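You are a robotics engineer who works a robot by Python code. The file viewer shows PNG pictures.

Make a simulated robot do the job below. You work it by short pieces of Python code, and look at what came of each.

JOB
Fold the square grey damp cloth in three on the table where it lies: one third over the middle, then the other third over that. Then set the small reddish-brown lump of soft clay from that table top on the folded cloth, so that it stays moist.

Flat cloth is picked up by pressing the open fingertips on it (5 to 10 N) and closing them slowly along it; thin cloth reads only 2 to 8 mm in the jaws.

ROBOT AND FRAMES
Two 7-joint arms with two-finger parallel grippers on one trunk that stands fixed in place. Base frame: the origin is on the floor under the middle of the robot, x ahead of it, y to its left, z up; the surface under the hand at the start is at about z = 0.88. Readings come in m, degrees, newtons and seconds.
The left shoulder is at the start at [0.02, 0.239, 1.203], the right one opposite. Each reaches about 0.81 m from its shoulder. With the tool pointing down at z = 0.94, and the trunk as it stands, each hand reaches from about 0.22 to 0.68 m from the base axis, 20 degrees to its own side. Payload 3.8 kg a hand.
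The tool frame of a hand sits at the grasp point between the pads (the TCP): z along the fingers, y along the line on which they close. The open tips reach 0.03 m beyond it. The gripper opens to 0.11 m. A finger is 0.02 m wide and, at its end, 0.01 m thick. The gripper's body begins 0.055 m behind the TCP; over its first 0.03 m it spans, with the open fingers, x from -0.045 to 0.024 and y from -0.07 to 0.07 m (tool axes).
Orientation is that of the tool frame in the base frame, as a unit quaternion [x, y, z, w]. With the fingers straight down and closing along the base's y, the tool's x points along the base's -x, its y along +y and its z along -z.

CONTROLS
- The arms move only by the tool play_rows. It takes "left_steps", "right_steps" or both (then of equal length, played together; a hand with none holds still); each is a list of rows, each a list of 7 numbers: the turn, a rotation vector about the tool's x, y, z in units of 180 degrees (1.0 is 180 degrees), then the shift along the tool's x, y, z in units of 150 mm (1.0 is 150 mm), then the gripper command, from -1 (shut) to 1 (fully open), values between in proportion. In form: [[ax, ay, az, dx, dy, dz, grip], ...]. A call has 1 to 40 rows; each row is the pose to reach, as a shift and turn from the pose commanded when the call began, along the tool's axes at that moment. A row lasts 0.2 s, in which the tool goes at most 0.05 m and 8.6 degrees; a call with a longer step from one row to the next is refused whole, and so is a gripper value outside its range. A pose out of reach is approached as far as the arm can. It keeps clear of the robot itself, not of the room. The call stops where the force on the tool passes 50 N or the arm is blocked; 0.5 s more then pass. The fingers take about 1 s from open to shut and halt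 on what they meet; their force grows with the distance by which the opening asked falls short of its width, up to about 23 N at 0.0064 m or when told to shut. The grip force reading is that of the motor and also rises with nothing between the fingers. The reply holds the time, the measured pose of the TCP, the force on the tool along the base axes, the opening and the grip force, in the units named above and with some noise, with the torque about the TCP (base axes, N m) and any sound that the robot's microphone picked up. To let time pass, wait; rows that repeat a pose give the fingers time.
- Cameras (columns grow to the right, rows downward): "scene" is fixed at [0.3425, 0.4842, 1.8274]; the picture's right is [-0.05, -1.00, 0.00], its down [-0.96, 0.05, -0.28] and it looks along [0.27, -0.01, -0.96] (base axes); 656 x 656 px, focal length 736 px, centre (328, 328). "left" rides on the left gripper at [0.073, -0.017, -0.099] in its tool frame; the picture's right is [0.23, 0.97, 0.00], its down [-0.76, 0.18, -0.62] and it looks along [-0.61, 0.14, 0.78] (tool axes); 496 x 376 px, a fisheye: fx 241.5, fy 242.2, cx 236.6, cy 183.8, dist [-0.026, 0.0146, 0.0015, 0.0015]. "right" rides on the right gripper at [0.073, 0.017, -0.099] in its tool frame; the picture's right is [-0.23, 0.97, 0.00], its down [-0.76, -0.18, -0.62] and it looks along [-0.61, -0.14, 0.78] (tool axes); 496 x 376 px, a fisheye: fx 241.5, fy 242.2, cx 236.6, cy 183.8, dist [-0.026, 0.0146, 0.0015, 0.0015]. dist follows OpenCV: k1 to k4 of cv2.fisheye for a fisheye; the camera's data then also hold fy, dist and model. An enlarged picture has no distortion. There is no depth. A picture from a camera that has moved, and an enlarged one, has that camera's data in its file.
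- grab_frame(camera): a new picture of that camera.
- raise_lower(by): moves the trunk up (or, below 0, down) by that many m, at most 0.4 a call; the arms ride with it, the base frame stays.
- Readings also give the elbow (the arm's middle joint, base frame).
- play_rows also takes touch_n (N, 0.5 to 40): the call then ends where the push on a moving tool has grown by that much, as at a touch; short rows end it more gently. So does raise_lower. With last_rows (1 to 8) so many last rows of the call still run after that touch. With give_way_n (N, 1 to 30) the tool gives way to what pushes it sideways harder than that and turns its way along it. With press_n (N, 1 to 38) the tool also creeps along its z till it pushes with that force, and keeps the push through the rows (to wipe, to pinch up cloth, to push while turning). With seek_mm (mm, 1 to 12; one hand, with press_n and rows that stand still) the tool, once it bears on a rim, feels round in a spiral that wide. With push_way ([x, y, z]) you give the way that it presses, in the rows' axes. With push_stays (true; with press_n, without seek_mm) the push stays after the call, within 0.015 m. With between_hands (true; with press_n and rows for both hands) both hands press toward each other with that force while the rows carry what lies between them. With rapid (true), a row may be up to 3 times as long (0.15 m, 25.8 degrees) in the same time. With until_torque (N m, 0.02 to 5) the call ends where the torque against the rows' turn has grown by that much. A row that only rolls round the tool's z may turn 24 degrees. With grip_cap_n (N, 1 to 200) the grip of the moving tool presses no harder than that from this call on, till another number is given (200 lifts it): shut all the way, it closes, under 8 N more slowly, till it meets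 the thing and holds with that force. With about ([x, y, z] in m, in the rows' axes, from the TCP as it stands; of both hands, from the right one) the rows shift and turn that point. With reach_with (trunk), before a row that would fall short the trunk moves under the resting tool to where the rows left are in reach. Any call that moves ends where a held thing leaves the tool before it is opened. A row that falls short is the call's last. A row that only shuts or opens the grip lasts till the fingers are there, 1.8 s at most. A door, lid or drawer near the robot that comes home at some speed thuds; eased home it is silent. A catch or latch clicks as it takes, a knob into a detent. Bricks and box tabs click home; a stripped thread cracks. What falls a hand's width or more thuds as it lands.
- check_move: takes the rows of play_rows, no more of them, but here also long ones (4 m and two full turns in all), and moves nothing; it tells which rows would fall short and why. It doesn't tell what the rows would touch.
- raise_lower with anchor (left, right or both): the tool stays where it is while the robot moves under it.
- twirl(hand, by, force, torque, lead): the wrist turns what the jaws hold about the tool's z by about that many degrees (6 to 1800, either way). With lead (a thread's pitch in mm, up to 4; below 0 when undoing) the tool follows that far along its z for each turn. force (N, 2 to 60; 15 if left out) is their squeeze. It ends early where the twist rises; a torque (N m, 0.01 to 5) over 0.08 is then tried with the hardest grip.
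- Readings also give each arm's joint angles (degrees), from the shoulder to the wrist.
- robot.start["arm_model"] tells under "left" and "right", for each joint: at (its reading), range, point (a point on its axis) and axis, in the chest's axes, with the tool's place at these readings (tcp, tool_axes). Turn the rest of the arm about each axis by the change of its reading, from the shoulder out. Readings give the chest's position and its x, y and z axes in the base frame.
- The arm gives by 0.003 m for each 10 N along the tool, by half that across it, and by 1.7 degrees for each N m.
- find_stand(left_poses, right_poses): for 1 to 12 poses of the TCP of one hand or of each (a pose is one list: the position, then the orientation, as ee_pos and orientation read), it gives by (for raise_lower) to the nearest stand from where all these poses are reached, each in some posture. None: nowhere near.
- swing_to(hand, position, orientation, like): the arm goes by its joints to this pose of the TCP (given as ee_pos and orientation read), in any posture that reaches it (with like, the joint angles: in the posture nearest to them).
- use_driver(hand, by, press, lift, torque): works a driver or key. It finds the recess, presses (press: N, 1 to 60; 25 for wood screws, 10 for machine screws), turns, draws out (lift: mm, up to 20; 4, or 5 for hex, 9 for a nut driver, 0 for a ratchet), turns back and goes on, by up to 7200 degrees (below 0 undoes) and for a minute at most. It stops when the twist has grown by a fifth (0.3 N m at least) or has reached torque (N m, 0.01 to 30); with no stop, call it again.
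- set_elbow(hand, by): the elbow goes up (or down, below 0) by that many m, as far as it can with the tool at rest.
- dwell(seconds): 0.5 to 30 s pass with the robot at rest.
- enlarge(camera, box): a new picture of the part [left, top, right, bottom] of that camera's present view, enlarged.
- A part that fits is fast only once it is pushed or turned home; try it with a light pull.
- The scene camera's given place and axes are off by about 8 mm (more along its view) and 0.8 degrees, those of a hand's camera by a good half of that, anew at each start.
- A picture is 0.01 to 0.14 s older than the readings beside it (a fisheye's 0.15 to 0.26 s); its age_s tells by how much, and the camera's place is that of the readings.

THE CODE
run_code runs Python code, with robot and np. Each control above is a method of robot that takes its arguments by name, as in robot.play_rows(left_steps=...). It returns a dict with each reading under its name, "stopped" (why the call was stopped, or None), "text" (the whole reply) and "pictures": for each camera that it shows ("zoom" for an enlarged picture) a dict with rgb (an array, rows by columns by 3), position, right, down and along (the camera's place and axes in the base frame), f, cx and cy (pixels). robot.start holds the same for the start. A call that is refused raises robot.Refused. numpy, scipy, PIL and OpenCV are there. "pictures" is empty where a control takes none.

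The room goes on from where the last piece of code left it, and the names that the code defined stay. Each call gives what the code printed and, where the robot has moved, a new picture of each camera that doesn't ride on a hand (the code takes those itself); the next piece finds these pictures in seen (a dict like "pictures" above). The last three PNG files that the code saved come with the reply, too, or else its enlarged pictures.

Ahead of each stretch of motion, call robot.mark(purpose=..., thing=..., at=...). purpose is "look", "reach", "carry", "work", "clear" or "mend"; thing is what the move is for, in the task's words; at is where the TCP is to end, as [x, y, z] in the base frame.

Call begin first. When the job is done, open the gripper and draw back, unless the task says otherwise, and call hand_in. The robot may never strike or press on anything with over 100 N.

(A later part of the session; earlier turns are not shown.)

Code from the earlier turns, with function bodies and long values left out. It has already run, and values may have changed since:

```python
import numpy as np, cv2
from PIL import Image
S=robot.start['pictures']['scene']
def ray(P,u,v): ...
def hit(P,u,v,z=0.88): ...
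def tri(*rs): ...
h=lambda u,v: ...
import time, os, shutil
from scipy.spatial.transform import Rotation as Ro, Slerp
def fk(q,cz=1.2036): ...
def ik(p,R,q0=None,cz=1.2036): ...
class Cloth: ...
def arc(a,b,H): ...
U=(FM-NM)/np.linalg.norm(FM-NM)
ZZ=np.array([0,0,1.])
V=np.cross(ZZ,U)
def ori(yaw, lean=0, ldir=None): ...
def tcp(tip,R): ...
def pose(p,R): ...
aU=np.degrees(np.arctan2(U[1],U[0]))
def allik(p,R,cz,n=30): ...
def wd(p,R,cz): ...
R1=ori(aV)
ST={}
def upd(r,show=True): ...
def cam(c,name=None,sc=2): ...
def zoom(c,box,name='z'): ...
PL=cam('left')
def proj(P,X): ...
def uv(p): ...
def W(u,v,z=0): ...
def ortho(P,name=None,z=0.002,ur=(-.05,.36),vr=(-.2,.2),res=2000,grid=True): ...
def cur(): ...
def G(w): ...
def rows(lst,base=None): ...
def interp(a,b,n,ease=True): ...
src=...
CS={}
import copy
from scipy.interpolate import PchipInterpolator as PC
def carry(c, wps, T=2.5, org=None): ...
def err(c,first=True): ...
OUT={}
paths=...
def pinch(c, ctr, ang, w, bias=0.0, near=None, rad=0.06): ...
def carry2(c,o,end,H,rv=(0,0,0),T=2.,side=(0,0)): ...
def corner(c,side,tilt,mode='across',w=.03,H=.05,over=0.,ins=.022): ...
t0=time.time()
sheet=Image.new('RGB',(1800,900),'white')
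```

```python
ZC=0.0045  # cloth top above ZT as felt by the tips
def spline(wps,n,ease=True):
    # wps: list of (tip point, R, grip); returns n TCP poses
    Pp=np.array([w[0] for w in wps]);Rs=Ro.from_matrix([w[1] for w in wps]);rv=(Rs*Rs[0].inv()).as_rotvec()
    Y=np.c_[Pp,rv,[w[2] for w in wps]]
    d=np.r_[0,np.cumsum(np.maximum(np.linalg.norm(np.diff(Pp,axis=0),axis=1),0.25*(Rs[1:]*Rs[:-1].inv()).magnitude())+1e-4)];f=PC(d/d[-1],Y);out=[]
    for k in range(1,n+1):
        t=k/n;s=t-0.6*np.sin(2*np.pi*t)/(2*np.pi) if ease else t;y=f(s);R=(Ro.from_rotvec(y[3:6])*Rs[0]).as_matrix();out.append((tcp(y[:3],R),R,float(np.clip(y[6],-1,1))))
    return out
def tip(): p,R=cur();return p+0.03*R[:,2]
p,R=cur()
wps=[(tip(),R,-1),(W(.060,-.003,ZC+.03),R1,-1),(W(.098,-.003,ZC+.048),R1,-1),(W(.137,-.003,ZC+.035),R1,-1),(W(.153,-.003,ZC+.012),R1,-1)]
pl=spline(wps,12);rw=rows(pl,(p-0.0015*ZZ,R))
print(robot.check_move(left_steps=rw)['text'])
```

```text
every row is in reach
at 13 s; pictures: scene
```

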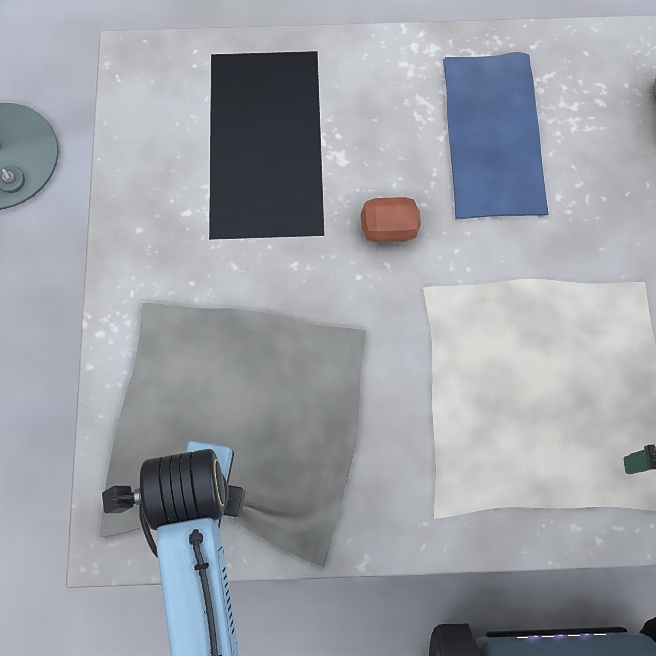

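```python
robot.mark(purpose='work',thing='fold the near third of the grey damp cloth over the middle',at=list(map(float,pl[-1][0])))
r=upd(robot.play_rows(left_steps=rw));print(uv(tip()))
def look(z=.005):
    global PL,ZS
    PL=cam('left');ZS=robot.enlarge(camera='scene',box=[50,260,400,610])['pictures']['zoom'];ortho(ZS,'o1',z=z)
look();Zr=zoom('right',[400,40,496,200],'zr')
```

```text
t 15.8 stop None pos [0.4984, 0.5972, 0.9242] q [0.777, 0.63, 0.0, -0.002] F [-0.3, 0.7, 0.9] T [0.04, 0.02, -0.04] gap 0.0045 gf 23.2 
  J [73.7, 54.2, -48.5, 44.2, 62.6, -102.0, -118.3] chest [0.0006, 0.0007, 1.1041] R [0.4162, 0.0632, 0.9777]
[ 0.15428085 -0.00145816  0.01420024]
at 16 s; pictures: scene, left.png, o1.png, zr.png
```

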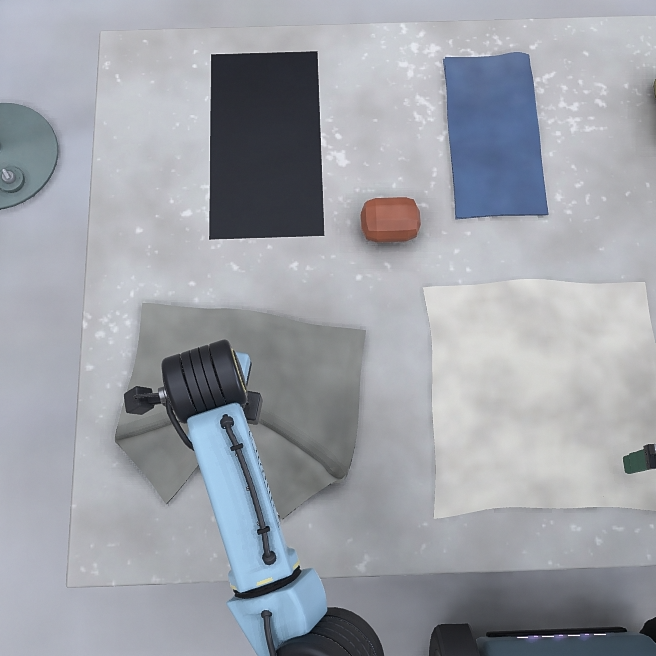

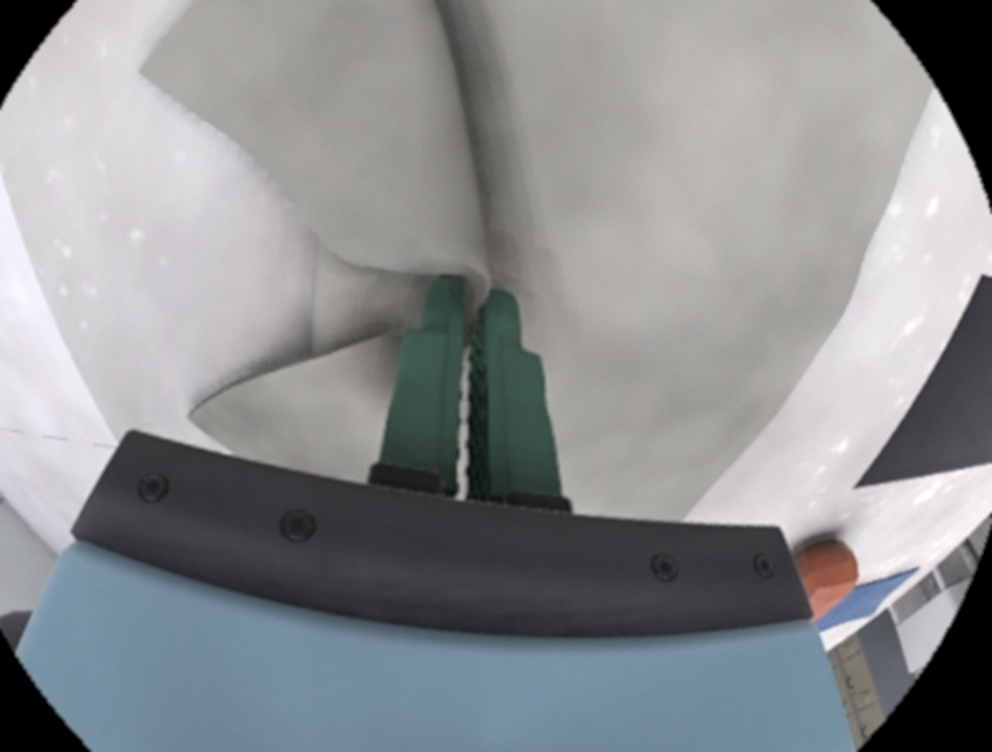

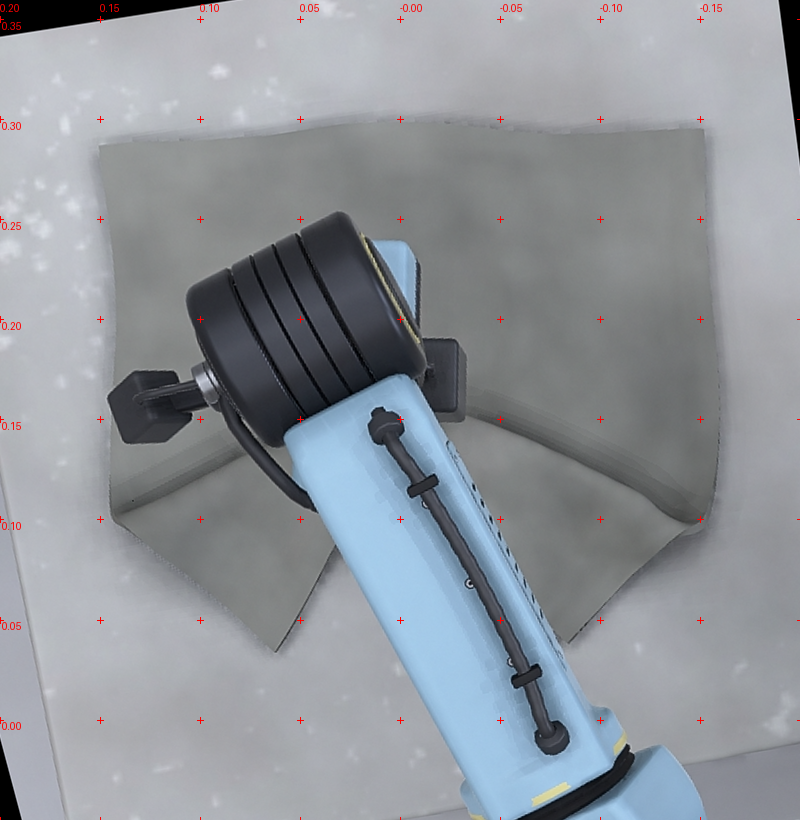

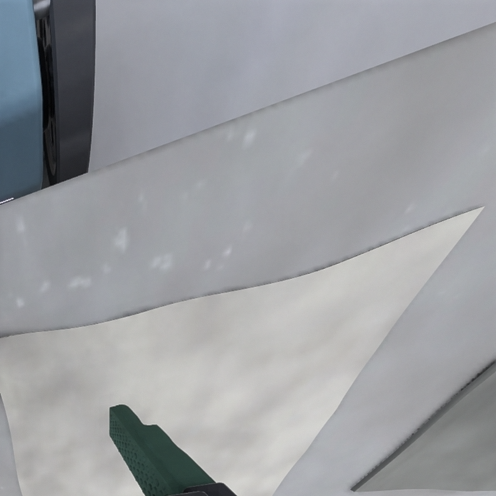

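```python
t0=time.time();MID={}
keys=[(.007,1.),(.010,1.),(.013,1.)]
for key in keys:
    c=C2(25,*key);c.pinch0();carry(c,paths['low']);c.run(T=.8);MID[key]=c;print(key,c.x[:,2].max().round(4),c.x.reshape(25,25,3)[:,6,2].max().round(4))
sheet=Image.new('RGB',(1800,900),'white')
for a_,key in enumerate(keys):
    for b_,(order,H,ins) in enumerate([((-1,1),.05,.022),((1,-1),.05,.022),((-1,1),.07,.022),((1,-1),.07,.022),((-1,1),.05,.015),((1,-1),.05,.015)]):
        c=copy.deepcopy(MID[key])
        for side in order: corner(c,side,90 if side<0 else 18,'across',H=H,ins=ins,w=.026)
        sheet.paste(c.img(txt=f'{key} {order} {H} {ins} {np.round(err(c))}'),(300*b_,300*a_))
sheet.save('sim.png');print(time.time()-t0)
Zq=zoom('left',[60,10,290,240],'z');Zq2=zoom('scene',[250,420,370,540],'z2')
```

```text
(0.007, 1.0) 0.0272 0.0163
(0.01, 1.0) 0.0267 0.0166
(0.013, 1.0) 0.0255 0.0182
62.83174991607666
at 16 s; pictures: sim.png, z.png, z2.png
```

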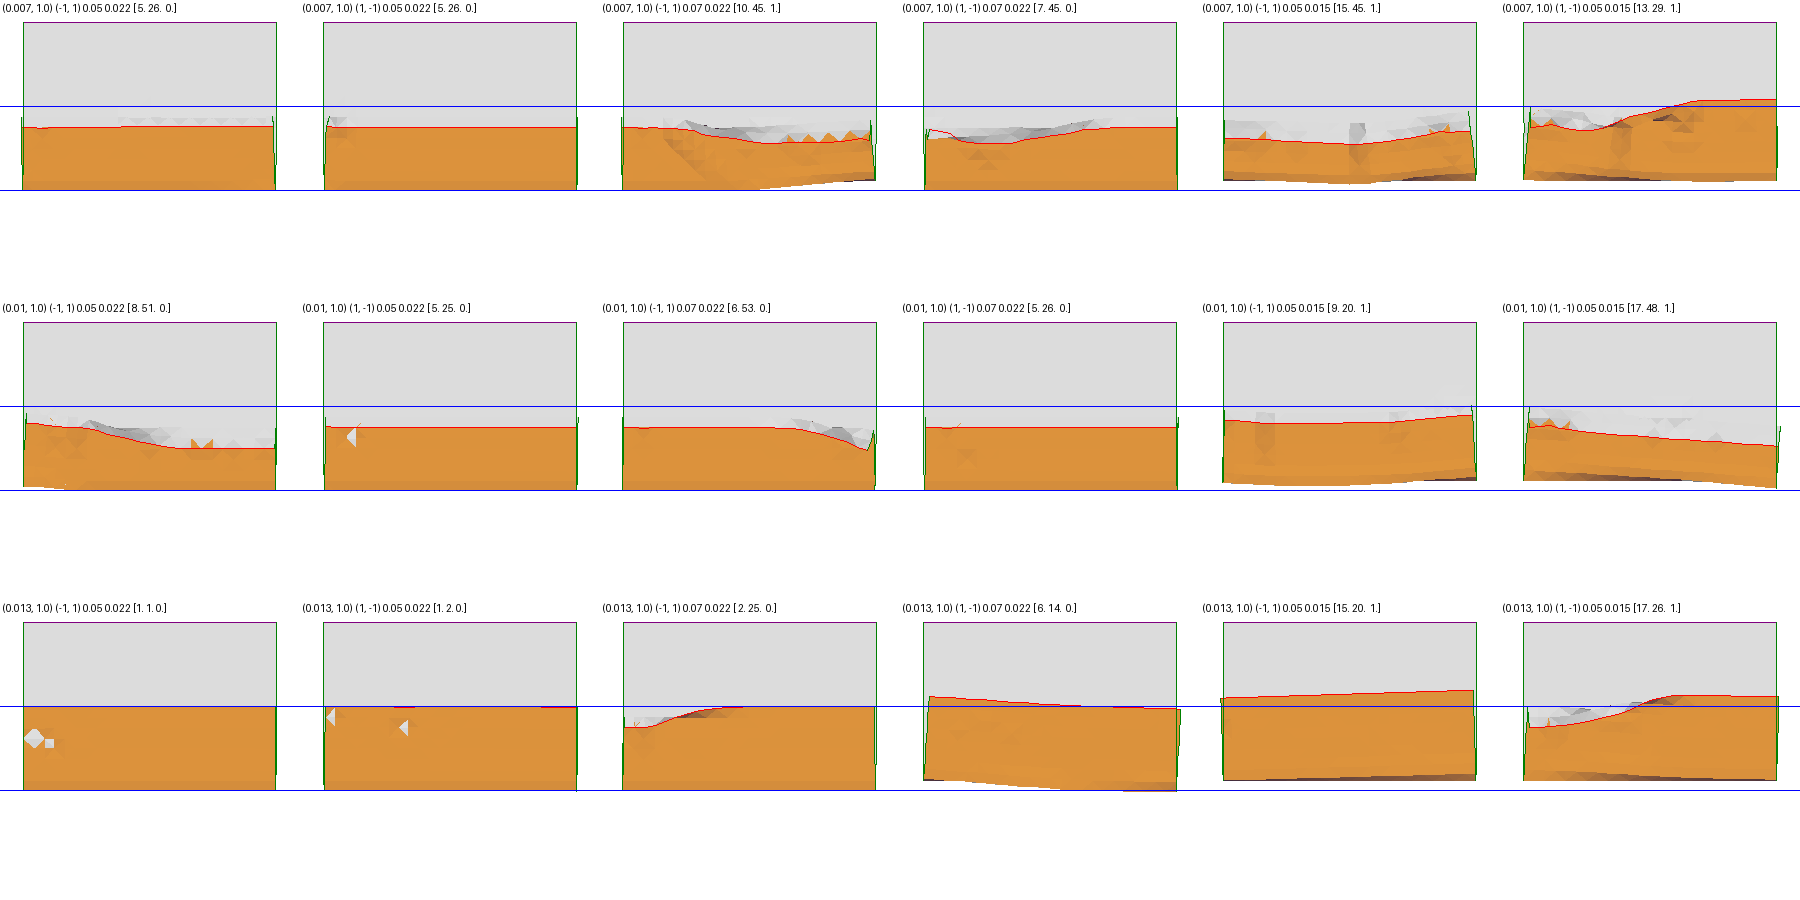

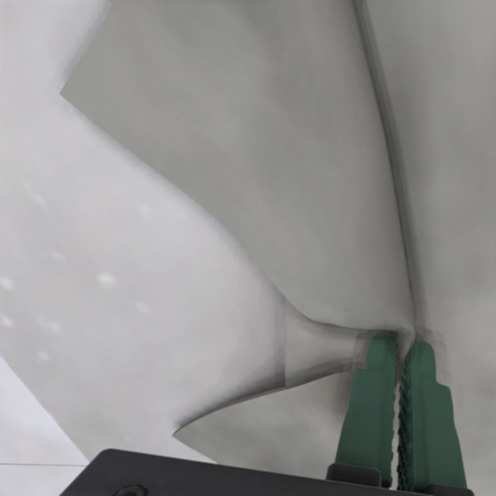

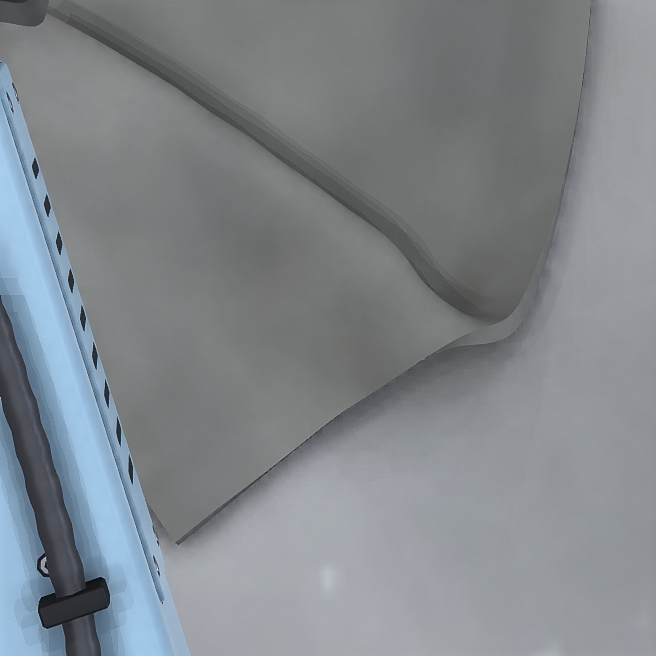

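```python
def zp(Pz,u,v): return ray(Pz,u,v)
def from_ortho(x,y,z=.005): return W(.36-y/2000,.2-x/2000,z)
pl_,e=tri(ray(Zq,60,93),ray(ZS,*proj(ZS,from_ortho(276,653))));print('left tip',uv(pl_),e)
pr_,e=tri(ray(Zq,173,435),ray(Zq2,177,544));print('right tip',uv(pr_),e)
for p in [(60,93),(110,0),(130,150),(200,203),(285,298),(286,385),(173,435),(215,462),(230,400)]: print(p,uv(hit(Zq,*p,z=.884)).round(4))
def lean(dirn,ang):  # camera on the side opposite to dirn (uv degrees), fingers leaning toward dirn
    return ori(aU+dirn+180,ang,aU+dirn)
def tipof(contact,R):  # tip centre for a given lowest corner
    s=np.sign(-R[2,0]) if abs(R[2,0])>.05 else 0
    return np.array(contact)-0.008*s*R[:,0]
q=np.array(ST['left_joint angles'])
for n,ct,R in [('L pinch',W(.057,.067,ZC),lean(11,52)),('L end',W(.18,.128,ZC+.012),lean(45,31)),('R pinch',W(.06,-.085,ZC),lean(-4,52)),('R end',W(.18,-.135,ZC+.012),lean(-45,-45)),('R end',W(.18,-.135,ZC+.012),lean(-35,-35))]:
    p=tcp(tipof(ct,R),R);q,e=ik(p,R,q,1.104);print(n,q.round(0),round(e,1),round(wd(p,R,1.104),3),fk(q,1.104)[2][[3,5]].round(2).tolist())
```

```text
left tip [0.03454569 0.05879665 0.00782694] [0.0028, 0.0028]
right tip [ 0.04048149 -0.08588436  0.00999719] [0.0028, 0.0028]
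(60, 93) [0.0331 0.0559 0.004 ]
(110, 0) [0.0538 0.0799 0.004 ]
(130, 150) [0.0503 0.0453 0.004 ]
(200, 203) [0.0708 0.0341 0.004 ]
(285, 298) [0.1011 0.0045 0.004 ]
(286, 385) [ 0.1021 -0.0428  0.004 ]
(173, 435) [ 0.0387 -0.0944  0.004 ]
(215, 462) [ 0.0597 -0.1139  0.004 ]
(230, 400) [ 0.0732 -0.0596  0.004 ]
L pinch [ 27.  34.  58.  82.  40. -96. -51.] 0.0 0.508 [[0.15, 0.44, 0.89], [0.25, 0.69, 1.03]]
L end [ 67.  39.  24.  34.  -2. -76. -13.] 0.0 0.61 [[0.25, 0.45, 1.03], [0.46, 0.66, 1.09]]
R pinch [  21.   19.   59.  110.   46. -113.  -49.] 0.0 0.406 [[0.14, 0.37, 0.83], [0.23, 0.58, 1.03]]
R end [  95.   36. -111.   59.   76. -113.  -39.] 0.0 0.569 [[0.3, 0.41, 1.12], [0.58, 0.34, 1.06]]
R end [  95.   40. -107.   56.   82. -111.  -34.] 0.0 0.575 [[0.29, 0.42, 1.12], [0.58, 0.37, 1.08]]
at 16 s; pictures: none, as the robot has not moved
```

```python
def chain(wps,n=None):
    # like spline, but safe for large turns; wps: (tip, R, grip)
    Pp=np.array([w[0] for w in wps]);Rs=Ro.from_matrix([w[1] for w in wps]);an=(Rs[1:]*Rs[:-1].inv()).magnitude()
    d=np.r_[0,np.cumsum(np.maximum(np.linalg.norm(np.diff(Pp,axis=0),axis=1)/.03,np.degrees(an)/8.)+1e-3)]
    f=PC(d,np.c_[Pp,[w[2] for w in wps]]);sl=Slerp(d,Rs)
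    n=n or int(np.ceil(d[-1]*1.12+.5));out=[]
    for k in range(1,n+1):
        t=k/n;s=min(d[-1],d[-1]*(t-0.15*np.sin(2*np.pi*t)/(2*np.pi)));y=f(s);R=sl(s).as_matrix();out.append((tcp(y[:3],R),R,float(np.clip(y[3],-1,1))))
    return out
RL=lean(11,52);CLc=W(.056,.064,ZC);hov=tipof(CLc,RL)+.025*ZZ
p,R=cur();t_=tip();g=G(.028)
rel=[(p,R,G(.02)),(p+.004*ZZ,R,g)]
Rm=Slerp([0,1],Ro.from_matrix([R,RL]))
wps=[(t_+.004*ZZ,R,g),(t_+.045*ZZ,R,g),(W(.10,.035,.07),Rm(.6).as_matrix(),g),(hov,RL,g)]
pl=rel+chain(wps);rw=rows(pl);ck=robot.check_move(left_steps=rw)['text'];print(len(rw),ck)
if 'every row' in ck:
    robot.mark(purpose='reach',thing='near-left corner of the grey damp cloth',at=list(map(float,tcp(tipof(CLc,RL),RL))))
    r=upd(robot.play_rows(left_steps=rw));print(uv(tip()),r['left_elbow']);look()
```

```text
20 every row is in reach
t 20.5 stop None pos [0.3973, 0.6803, 0.9335] q [0.005, 0.897, -0.004, 0.443] F [1.2, 0.8, 0.5] T [-0.02, -0.01, 0.0] gap 0.0282 gf 0.1 
  J [39.1, 104.3, -64.3, 83.9, 150.2, -23.7, -56.2] chest [0.0008, 0.0008, 1.1044] R [0.4177, 0.063, 0.9785]
[0.06200777 0.06395409 0.03526532] [-0.004, 0.5603, 1.1546]
at 20 s; pictures: scene, left.png, o1.png
```

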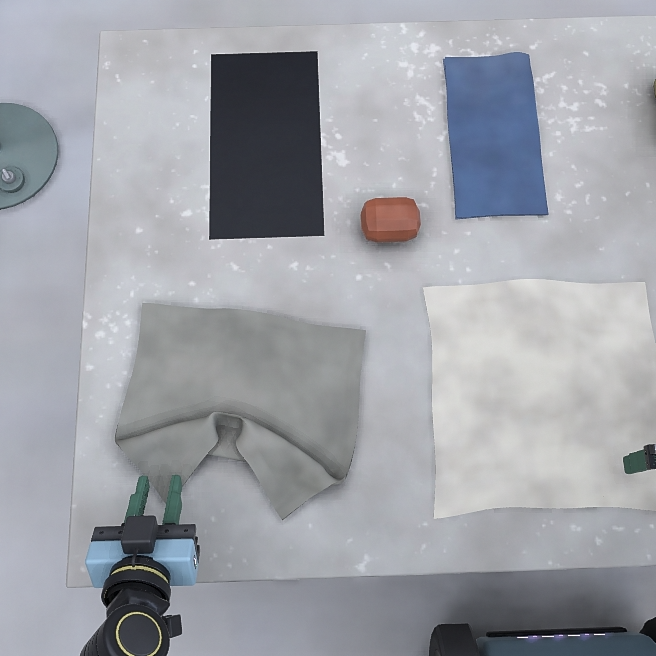

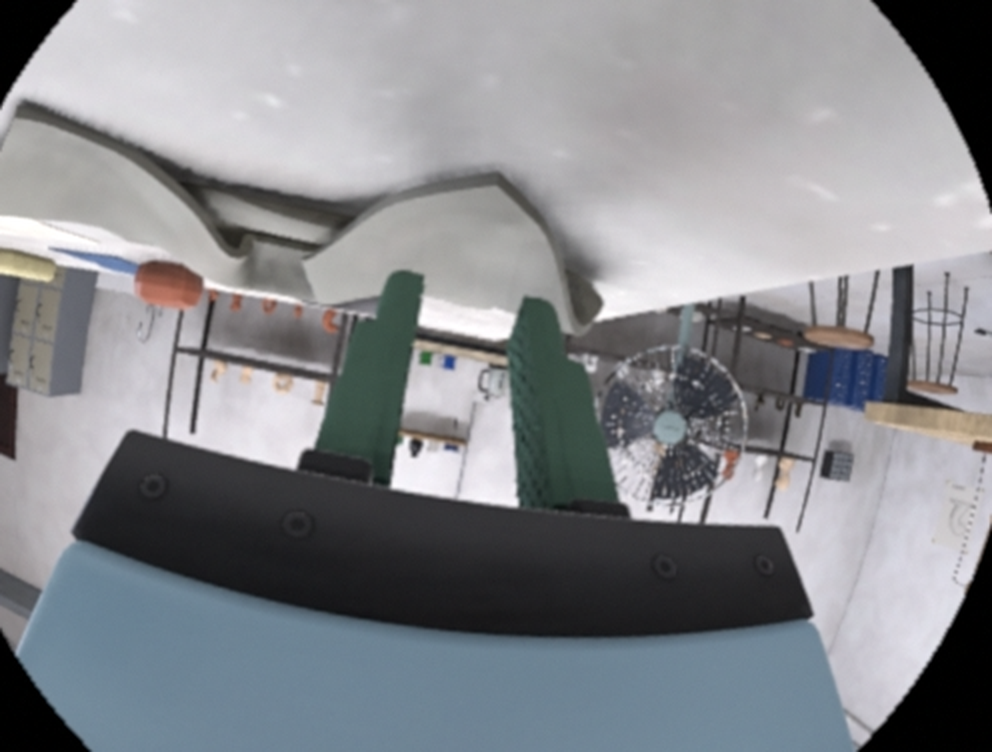

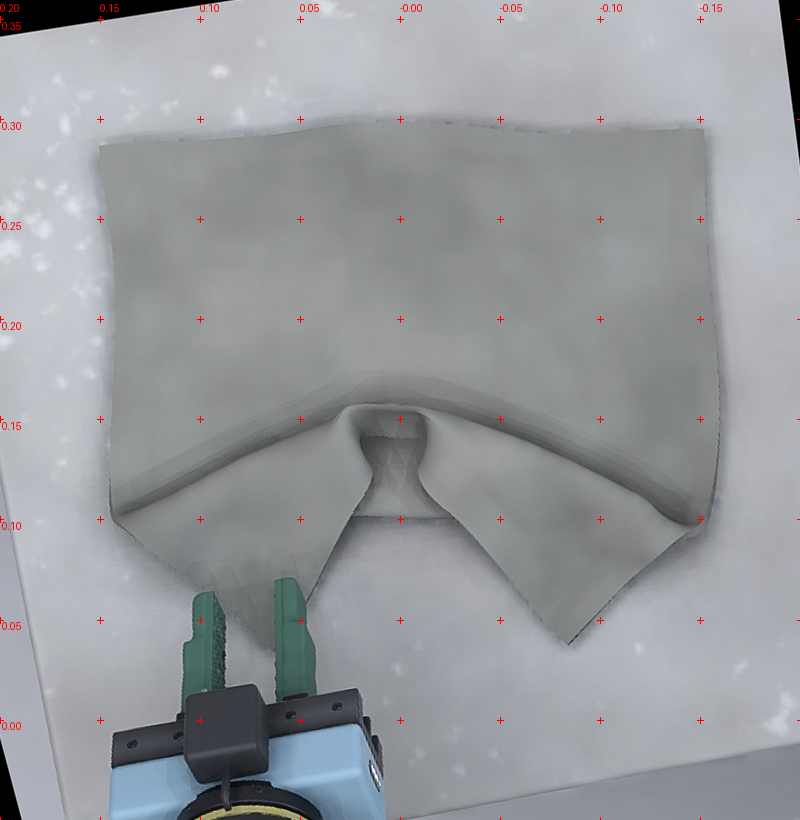

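```python
Zq=zoom('left',[170,50,320,200],'z')
print(uv(hit(PL,*h(497,181),z=.8845)),tri(ray(PL,*h(497,181)),ray(ZS,*proj(ZS,from_ortho(276,653)))))
print(uv(tri(ray(PL,*h(497,181)),ray(ZS,*proj(ZS,from_ortho(276,653))))[0]))
p,R=cur()
for y in (-.0141,.0141):
    X=p+R@np.array([.008,y,.03]);print(uv(X).round(4),proj(PL,X)*2+.5,(lambda a:(round((.2-a[1])*2000),round((.36-a[0])*2000)))(uv(hit(ZS,*proj(ZS,p+R@np.array([0,y,.03])),z=.885))))
print('clay',tri(ray(S,390.5,220),ray(PL,*h(168,285))))
```

```text
[0.04205736 0.05832524 0.0045    ] (array([0.39266633, 0.68032152, 0.88821167]), [0.0027, 0.0027])
[0.03406332 0.05858422 0.00821167]
[0.0599 0.0492 0.029 ] [432.36115166 265.49686347] (287, 588)
[0.0546 0.0769 0.0289] [523.86756924 284.42636657] (230, 599)
clay (array([0.75409686, 0.38211131, 0.90989722]), [0.0023, 0.0023])
at 20 s; pictures: z.png
```

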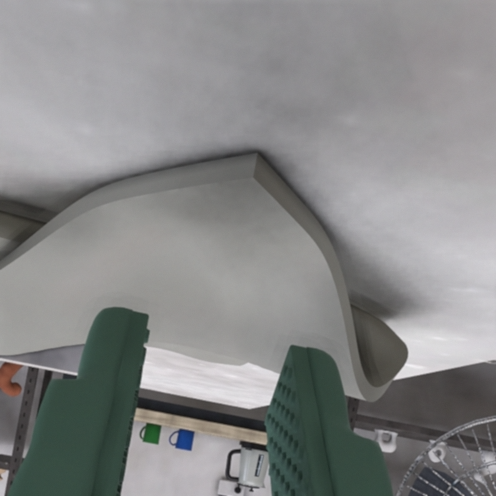

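```python
def touch(ct,R,g,below=.007,n=8,tn=3):
    p,Rc=cur();a=tcp(tipof(ct,R),R)
    pl=[((p+a+.008*ZZ)/2*np.array([0,0,1])+a*np.array([1,1,0]),R,g)]+interp((a+.008*ZZ,R,g),(a-below*ZZ,R,g),5,False)
    r=upd(robot.play_rows(left_steps=rows(pl),touch_n=tn));print('tip',uv(tip()).round(4));return r
def close(w,n=8,pn=7,shift=(0,0,0)):
    p,R=cur();sh=R.T@np.array(shift,float)/.15
    rw=[[0,0,0,0,0,0,G(w)]]*3+[[0,0,0]+list(map(float,sh*k/n))+[G(w*(1-k/n))] for k in range(1,n+1)];rw.append(rw[-1])
    r=upd(robot.play_rows(left_steps=rw,press_n=pn,push_way=list(map(float,R.T@-ZZ))));print('tip',uv(tip()).round(4));return r
CLc=W(.055,.062,ZC)
r=touch(CLc,RL,G(.028));Zq=zoom('left',[170,70,320,220],'z');ortho(robot.enlarge(camera='scene',box=[80,400,260,580])['pictures']['zoom'],'o1',z=.005,ur=(-.03,.17),vr=(-.03,.17),res=4000)
```

```text
t 22.6 stop stopped in row 6 (left hand): the force on the tool changed by as much as was asked; the commanded pose now lies on the row's line, as far along as the tool got pos [0.3946, 0.6803, 0.9089] q [0.004, 0.898, -0.003, 0.441] F [-0.1, 0.2, 2.3] T [-0.02, -0.02, 0.02] gap 0.0282 gf 0.0 
  J [47.8, 102.2, -73.2, 83.2, 148.1, -22.9, -56.8] chest [-0.0005, -0.0013, 1.1043] R [0.4173, 0.0628, 0.9789]
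tip [0.0593 0.0635 0.0106]
at 23 s; pictures: scene, z.png, o1.png
```

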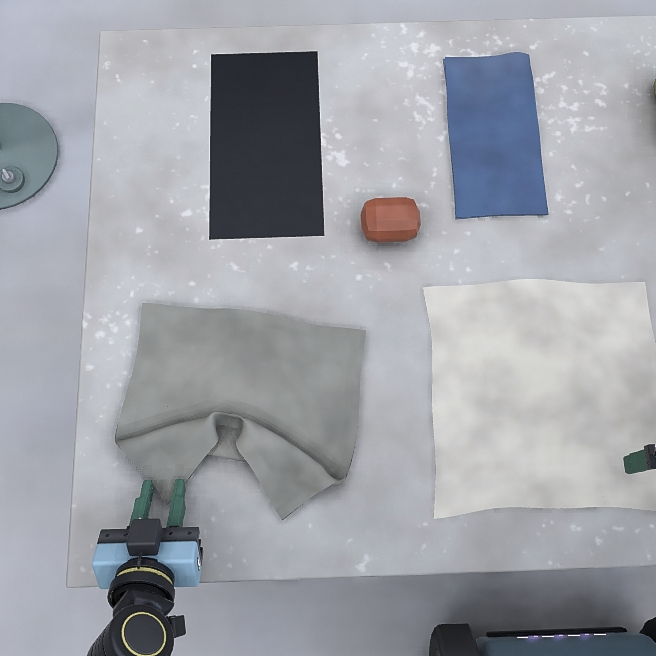

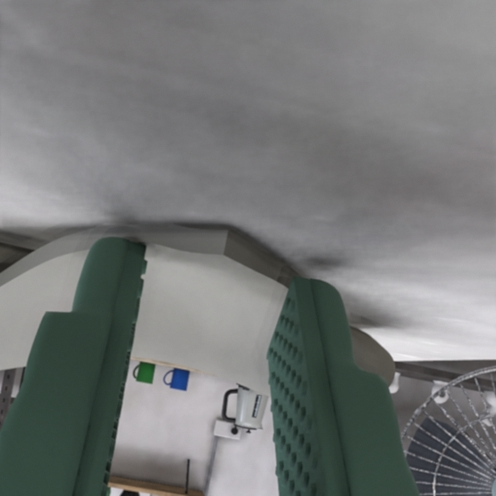

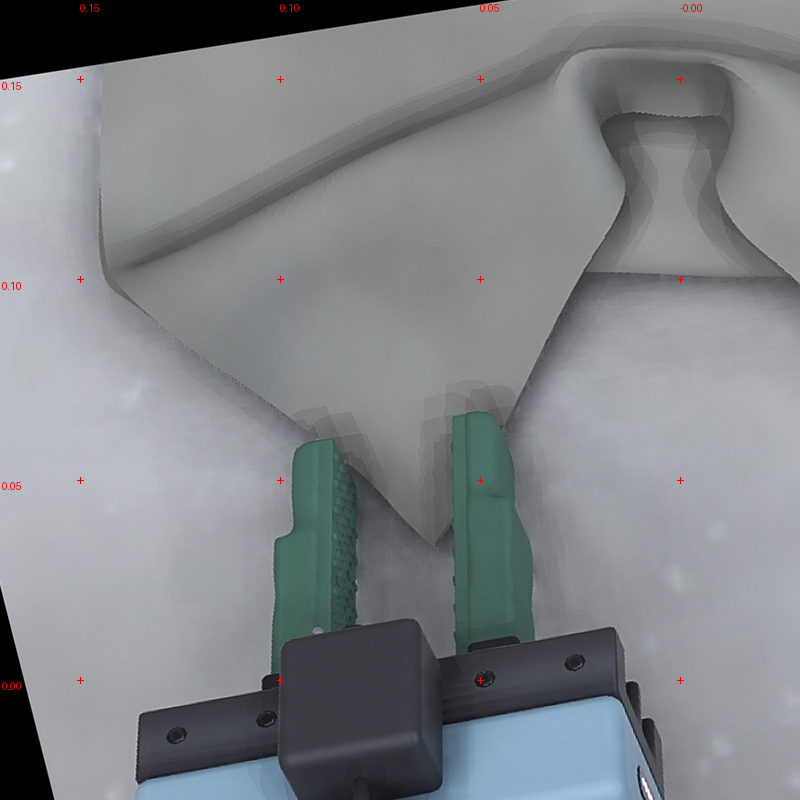

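```python
robot.mark(purpose='work',thing='pinch up the near-left corner of the grey damp cloth',at=list(map(float,cur()[0])))
r=close(.028);Zq=zoom('left',[170,70,320,220],'z');ortho(robot.enlarge(camera='scene',box=[80,400,260,580])['pictures']['zoom'],'o1',z=.005,ur=(-.03,.17),vr=(-.03,.17),res=4000)
```

```text
t 26.6 stop None pos [0.3946, 0.6783, 0.91] q [0.006, 0.897, -0.004, 0.442] F [-0.2, -2.2, 6.7] T [-0.09, -0.09, -0.04] gap 0.0045 gf 16.6 
  J [48.1, 101.9, -73.6, 83.0, 148.6, -23.0, -57.5] chest [-0.0008, -0.001, 1.1043] R [0.4154, 0.0625, 0.9794]
tip [0.0597 0.0614 0.0117]
at 27 s; pictures: scene, z.png, o1.png
```

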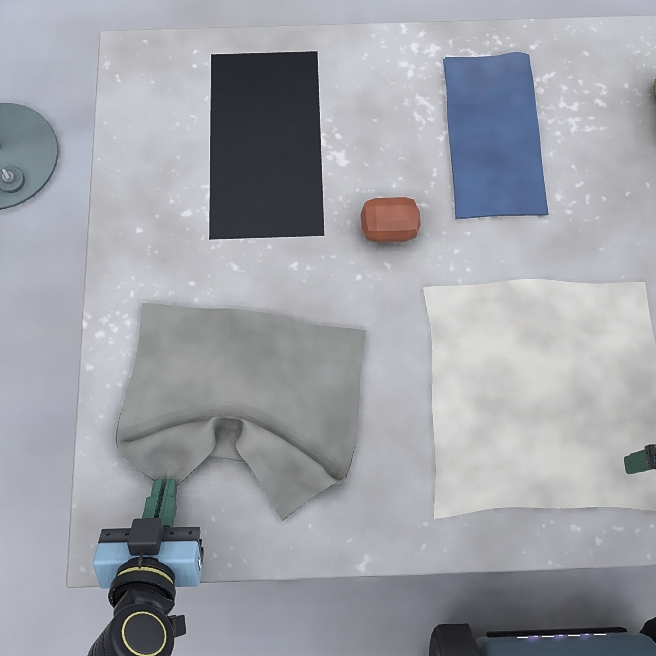

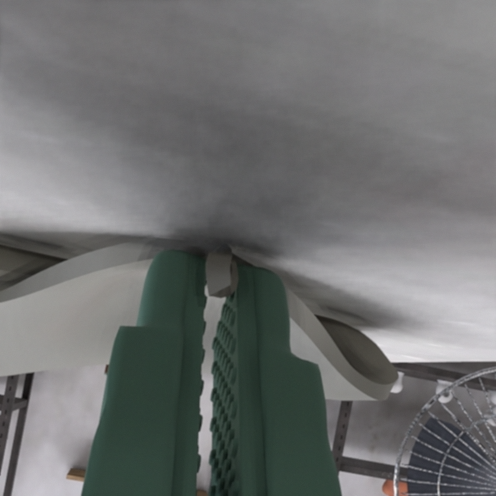

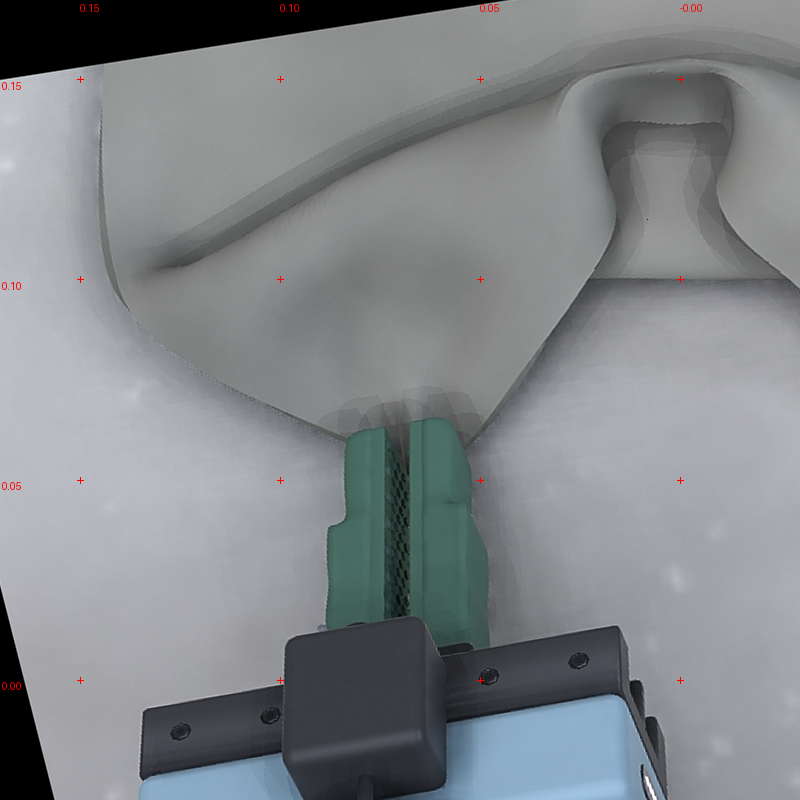

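```python
def flip(end,Re,H,n=13,side=(0,0,0),sink=.0015):
    p,R=cur();a=tip();sl=Slerp([0,1],Ro.from_matrix([R,Re]));out=[]
    for k in range(1,n+1):
        t=k/n;t=t-0.4*np.sin(2*np.pi*t)/(2*np.pi);s=(1-np.cos(np.pi*t))/2;Rk=sl(t).as_matrix()
        out.append((tcp(a+(end-a)*s+np.sin(np.pi*t)*(H*ZZ+np.array(side)),Rk),Rk,-1))
    return out,rows(out,(p-sink*ZZ,R))
RLe=lean(45,32);pl,rw=flip(W(.176,.122,ZC+.016),RLe,.05)
ck=robot.check_move(left_steps=rw)['text'];print(ck)
if 'every row' in ck:
    robot.mark(purpose='work',thing='turn the near-left corner of the grey damp cloth over the middle',at=list(map(float,pl[-1][0])))
    r=upd(robot.play_rows(left_steps=rw));print(uv(tip()),r['left_elbow']);look()
```

```text
every row is in reach
t 29.6 stop None pos [0.5317, 0.7072, 0.9233] q [-0.277, 0.92, 0.087, 0.262] F [-0.7, 0.7, 3.2] T [0.0, 0.0, -0.04] gap 0.0038 gf 15.3 
  J [60.1, 57.4, -27.3, 45.5, 46.8, -71.6, 8.6] chest [-0.0007, -0.0006, 1.1044] R [0.4154, 0.0629, 0.9793]
[0.17574469 0.12451766 0.01787579] [0.1931, 0.5051, 1.0362]
at 30 s; pictures: scene, left.png, o1.png
```

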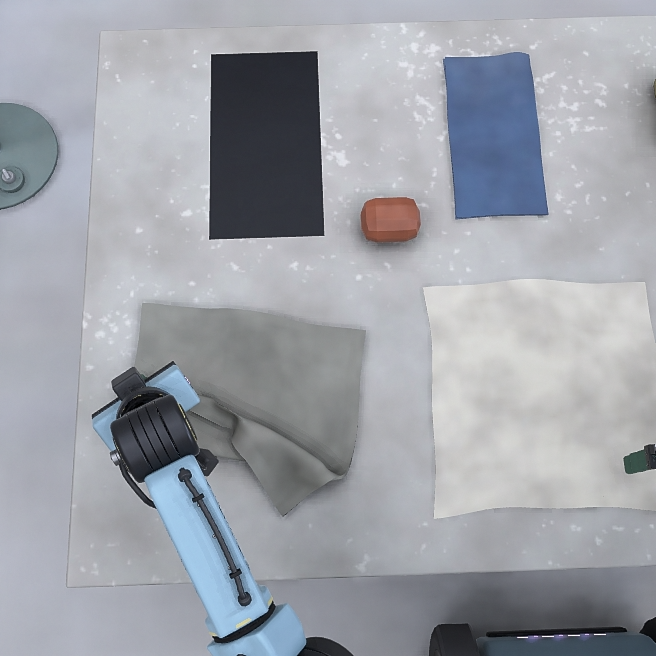

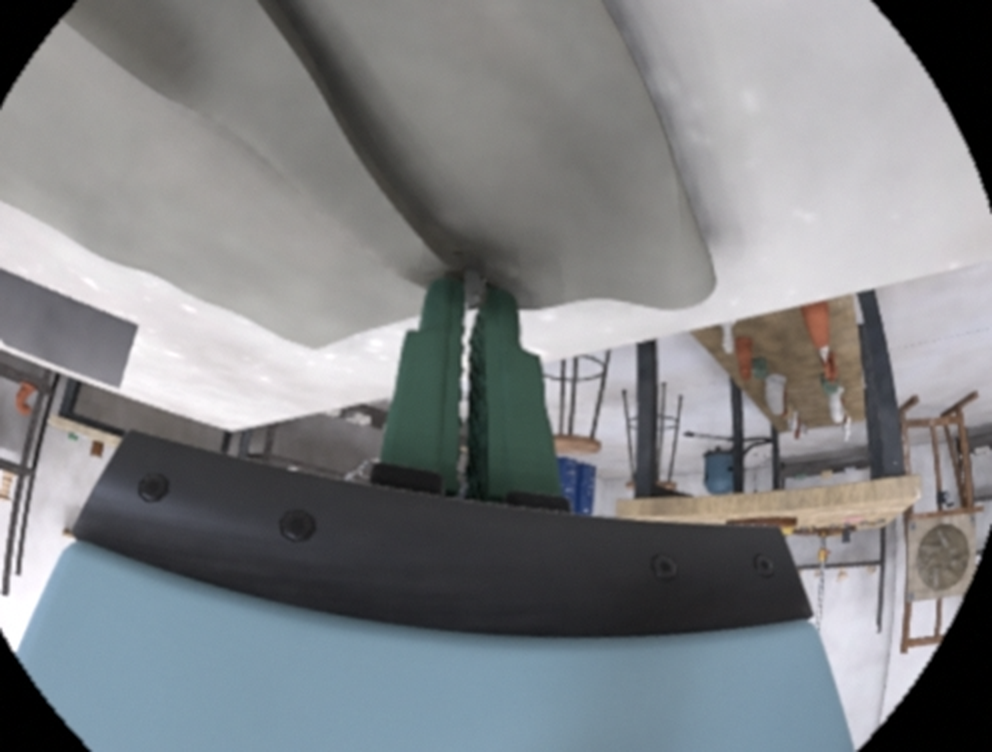

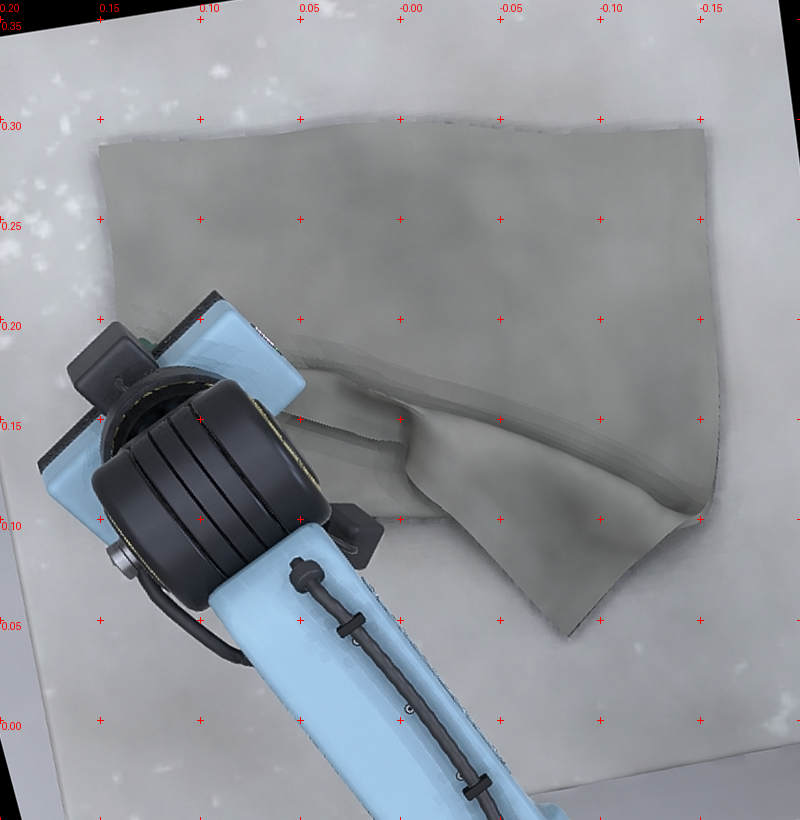

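```python
Zq=zoom('left',[150,0,390,200],'z')
for n,p in dict(a=(610,0),b=(660,120),c=(715,285),d=(680,308),e=(600,298),f=(530,308),hem1=(260,0),hem2=(350,150),hem3=(450,262),FL=(318,346)).items():
    print(n,[uv(hit(PL,*h(p[0]+4,p[1]-10),z=z))[:2].round(3).tolist() for z in (.884,.890,.897)])
```

```text
a [[0.104, 0.057], [0.103, 0.055], [0.102, 0.051]]
b [[0.104, 0.088], [0.104, 0.083], [0.103, 0.077]]
c [[0.104, 0.159], [0.103, 0.149], [0.103, 0.137]]
d [[0.119, 0.17], [0.117, 0.16], [0.115, 0.147]]
e [[0.144, 0.155], [0.14, 0.145], [0.136, 0.134]]
f [[0.17, 0.153], [0.165, 0.143], [0.158, 0.132]]
hem1 [[0.157, 0.022], [0.153, 0.022], [0.148, 0.022]]
hem2 [[0.172, 0.064], [0.167, 0.061], [0.161, 0.057]]
hem3 [[0.179, 0.117], [0.174, 0.11], [0.167, 0.102]]
FL [[0.281, 0.146], [0.268, 0.137], [0.252, 0.127]]
at 30 s; pictures: z.png
```

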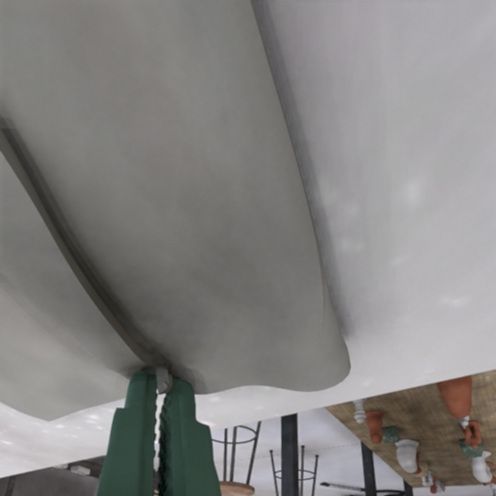

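```python
RR=lean(-1,52);CRc=W(.064,-.089,ZC);hov=tipof(CRc,RR)+.022*ZZ
p,R=cur();t_=tip();g=G(.028);od=(U+V)/2**.5
Ra=lean(45,35)
rel=[(tcp(t_+.003*ZZ,R),R,G(.010)),(tcp(t_+.010*ZZ+.006*od,Ra),Ra,G(.016))]
wps=[(t_+.010*ZZ+.006*od,Ra,G(.016)),(t_+.045*ZZ+.008*od,lean(42,38),g),(W(.11,.0,.075),lean(18,45),g),(W(.075,-.075,.052),lean(2,51),g),(hov,RR,g)]
pl=rel+chain(wps);rw=rows(pl);ck=robot.check_move(left_steps=rw)['text'];print(len(rw),ck)
if 'every row' in ck:
    robot.mark(purpose='reach',thing='near-right corner of the grey damp cloth',at=list(map(float,tcp(tipof(CRc,RR),RR))))
    r=upd(robot.play_rows(left_steps=rw));print(uv(tip()),r['left_elbow']);look()
```

```text
14 every row is in reach
t 32.8 stop None pos [0.374, 0.5347, 0.931] q [0.099, 0.893, -0.052, 0.435] F [0.5, -0.6, -0.1] T [-0.06, 0.03, 0.0] gap 0.0277 gf 0.1 
  J [52.4, 111.4, -75.1, 112.7, 125.5, -16.8, -36.1] chest [-0.0006, -0.0005, 1.1043] R [0.4173, 0.0644, 0.9801]
[ 0.06874196 -0.08843997  0.0325252 ] [-0.0467, 0.547, 1.1673]
at 33 s; pictures: scene, left.png, o1.png
```

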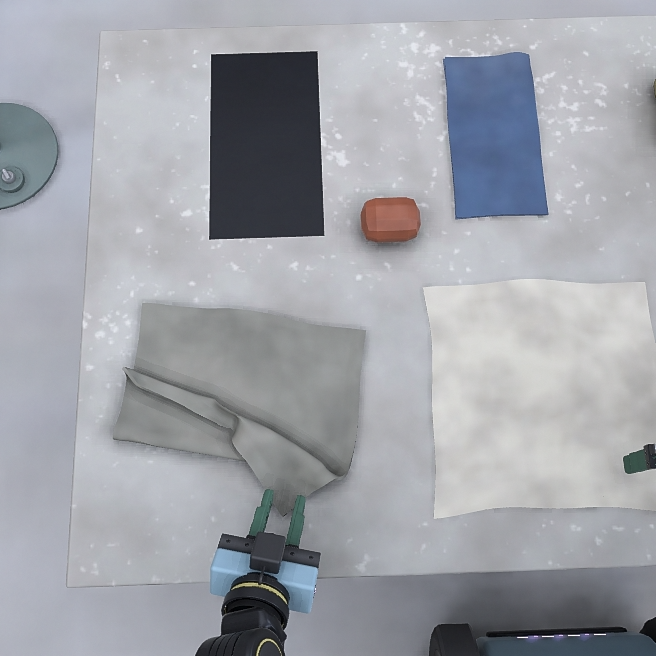

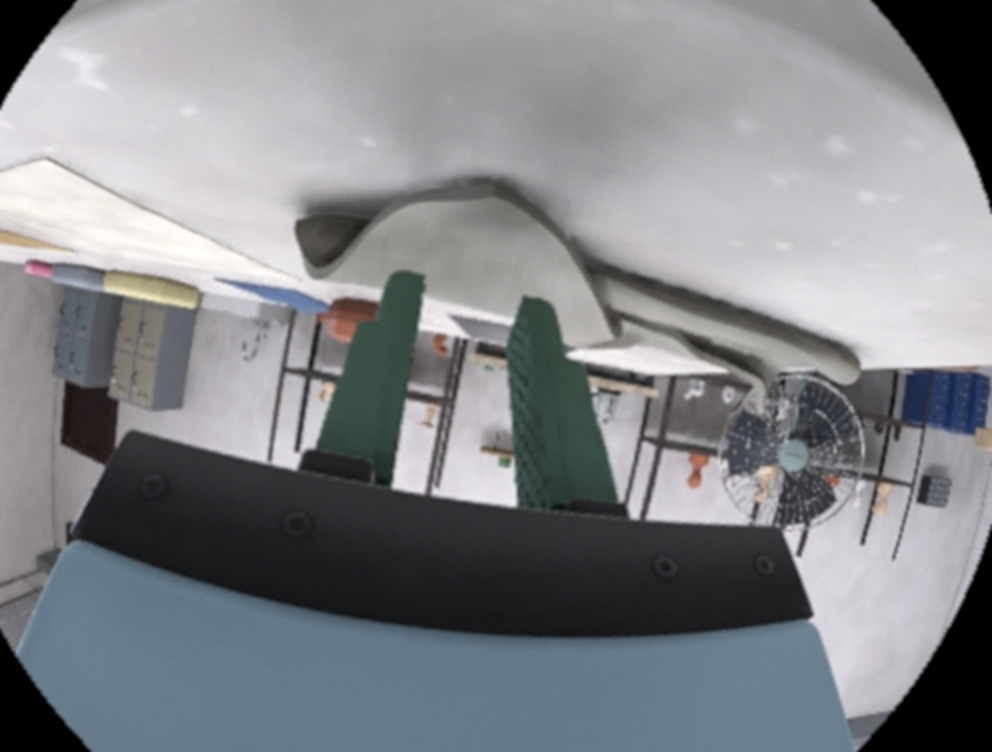

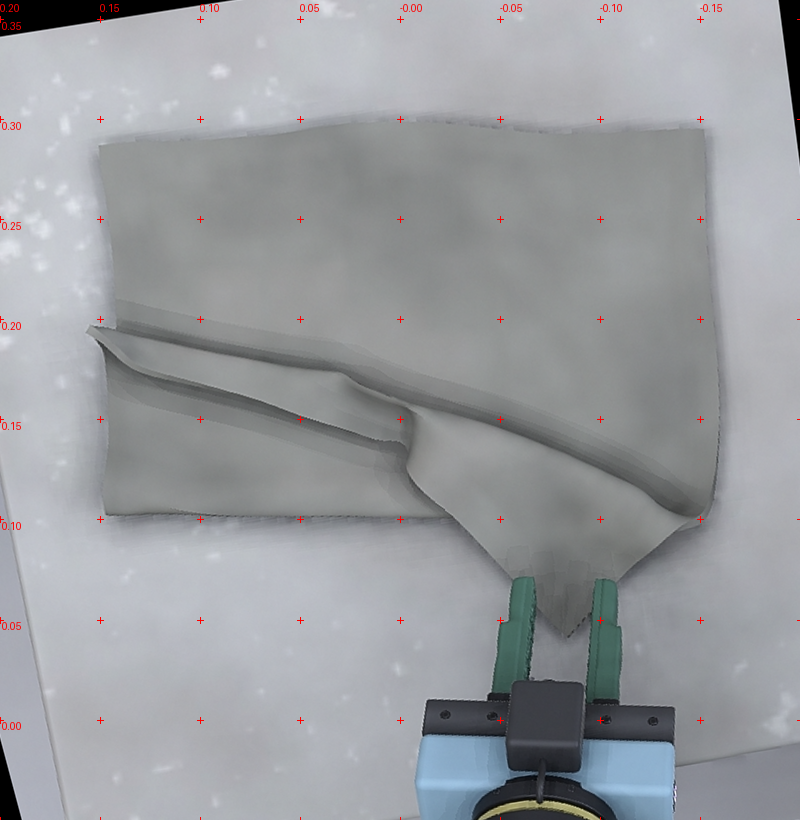

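```python
CRc=W(.068,-.0885,ZC)
r=touch(CRc,RR,G(.028))
if r['stopped']:
    ortho(robot.enlarge(camera='scene',box=[200,420,380,600])['pictures']['zoom'],'o0',z=.005,ur=(-.03,.17),vr=(-.18,.02),res=3000)
    robot.mark(purpose='work',thing='pinch up the near-right corner of the grey damp cloth',at=list(map(float,cur()[0])))
    r=close(.028)
Zq=zoom('left',[170,70,320,220],'z');ortho(robot.enlarge(camera='scene',box=[200,420,380,600])['pictures']['zoom'],'o1',z=.005,ur=(-.03,.17),vr=(-.18,.02),res=3000)
```

```text
t 34.8 stop stopped in row 6 (left hand): the force on the tool changed by as much as was asked; the commanded pose now lies on the row's line, as far along as the tool got pos [0.3783, 0.5328, 0.9088] q [0.099, 0.893, -0.052, 0.435] F [0.5, 0.8, 1.2] T [0.04, -0.02, 0.01] gap 0.0277 gf 0.0 
  J [52.3, 108.8, -77.7, 111.4, 124.9, -14.3, -37.1] chest [-0.0008, -0.0008, 1.1043] R [0.4171, 0.0641, 0.9801]
tip [ 0.0733 -0.0894  0.0103]
t 39.2 stop None pos [0.3777, 0.5328, 0.9099] q [0.098, 0.892, -0.046, 0.438] F [0.9, 0.0, 7.5] T [-0.06, -0.16, -0.02] gap 0.0 gf 18.0 
  J [51.7, 108.8, -77.5, 111.7, 123.9, -13.3, -36.5] chest [-0.0024, -0.0013, 1.1035] R [0.4171, 0.0639, 0.9802]
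tip [ 0.0729 -0.0892  0.0115]
at 39 s; pictures: scene, o0.png, z.png, o1.png
```

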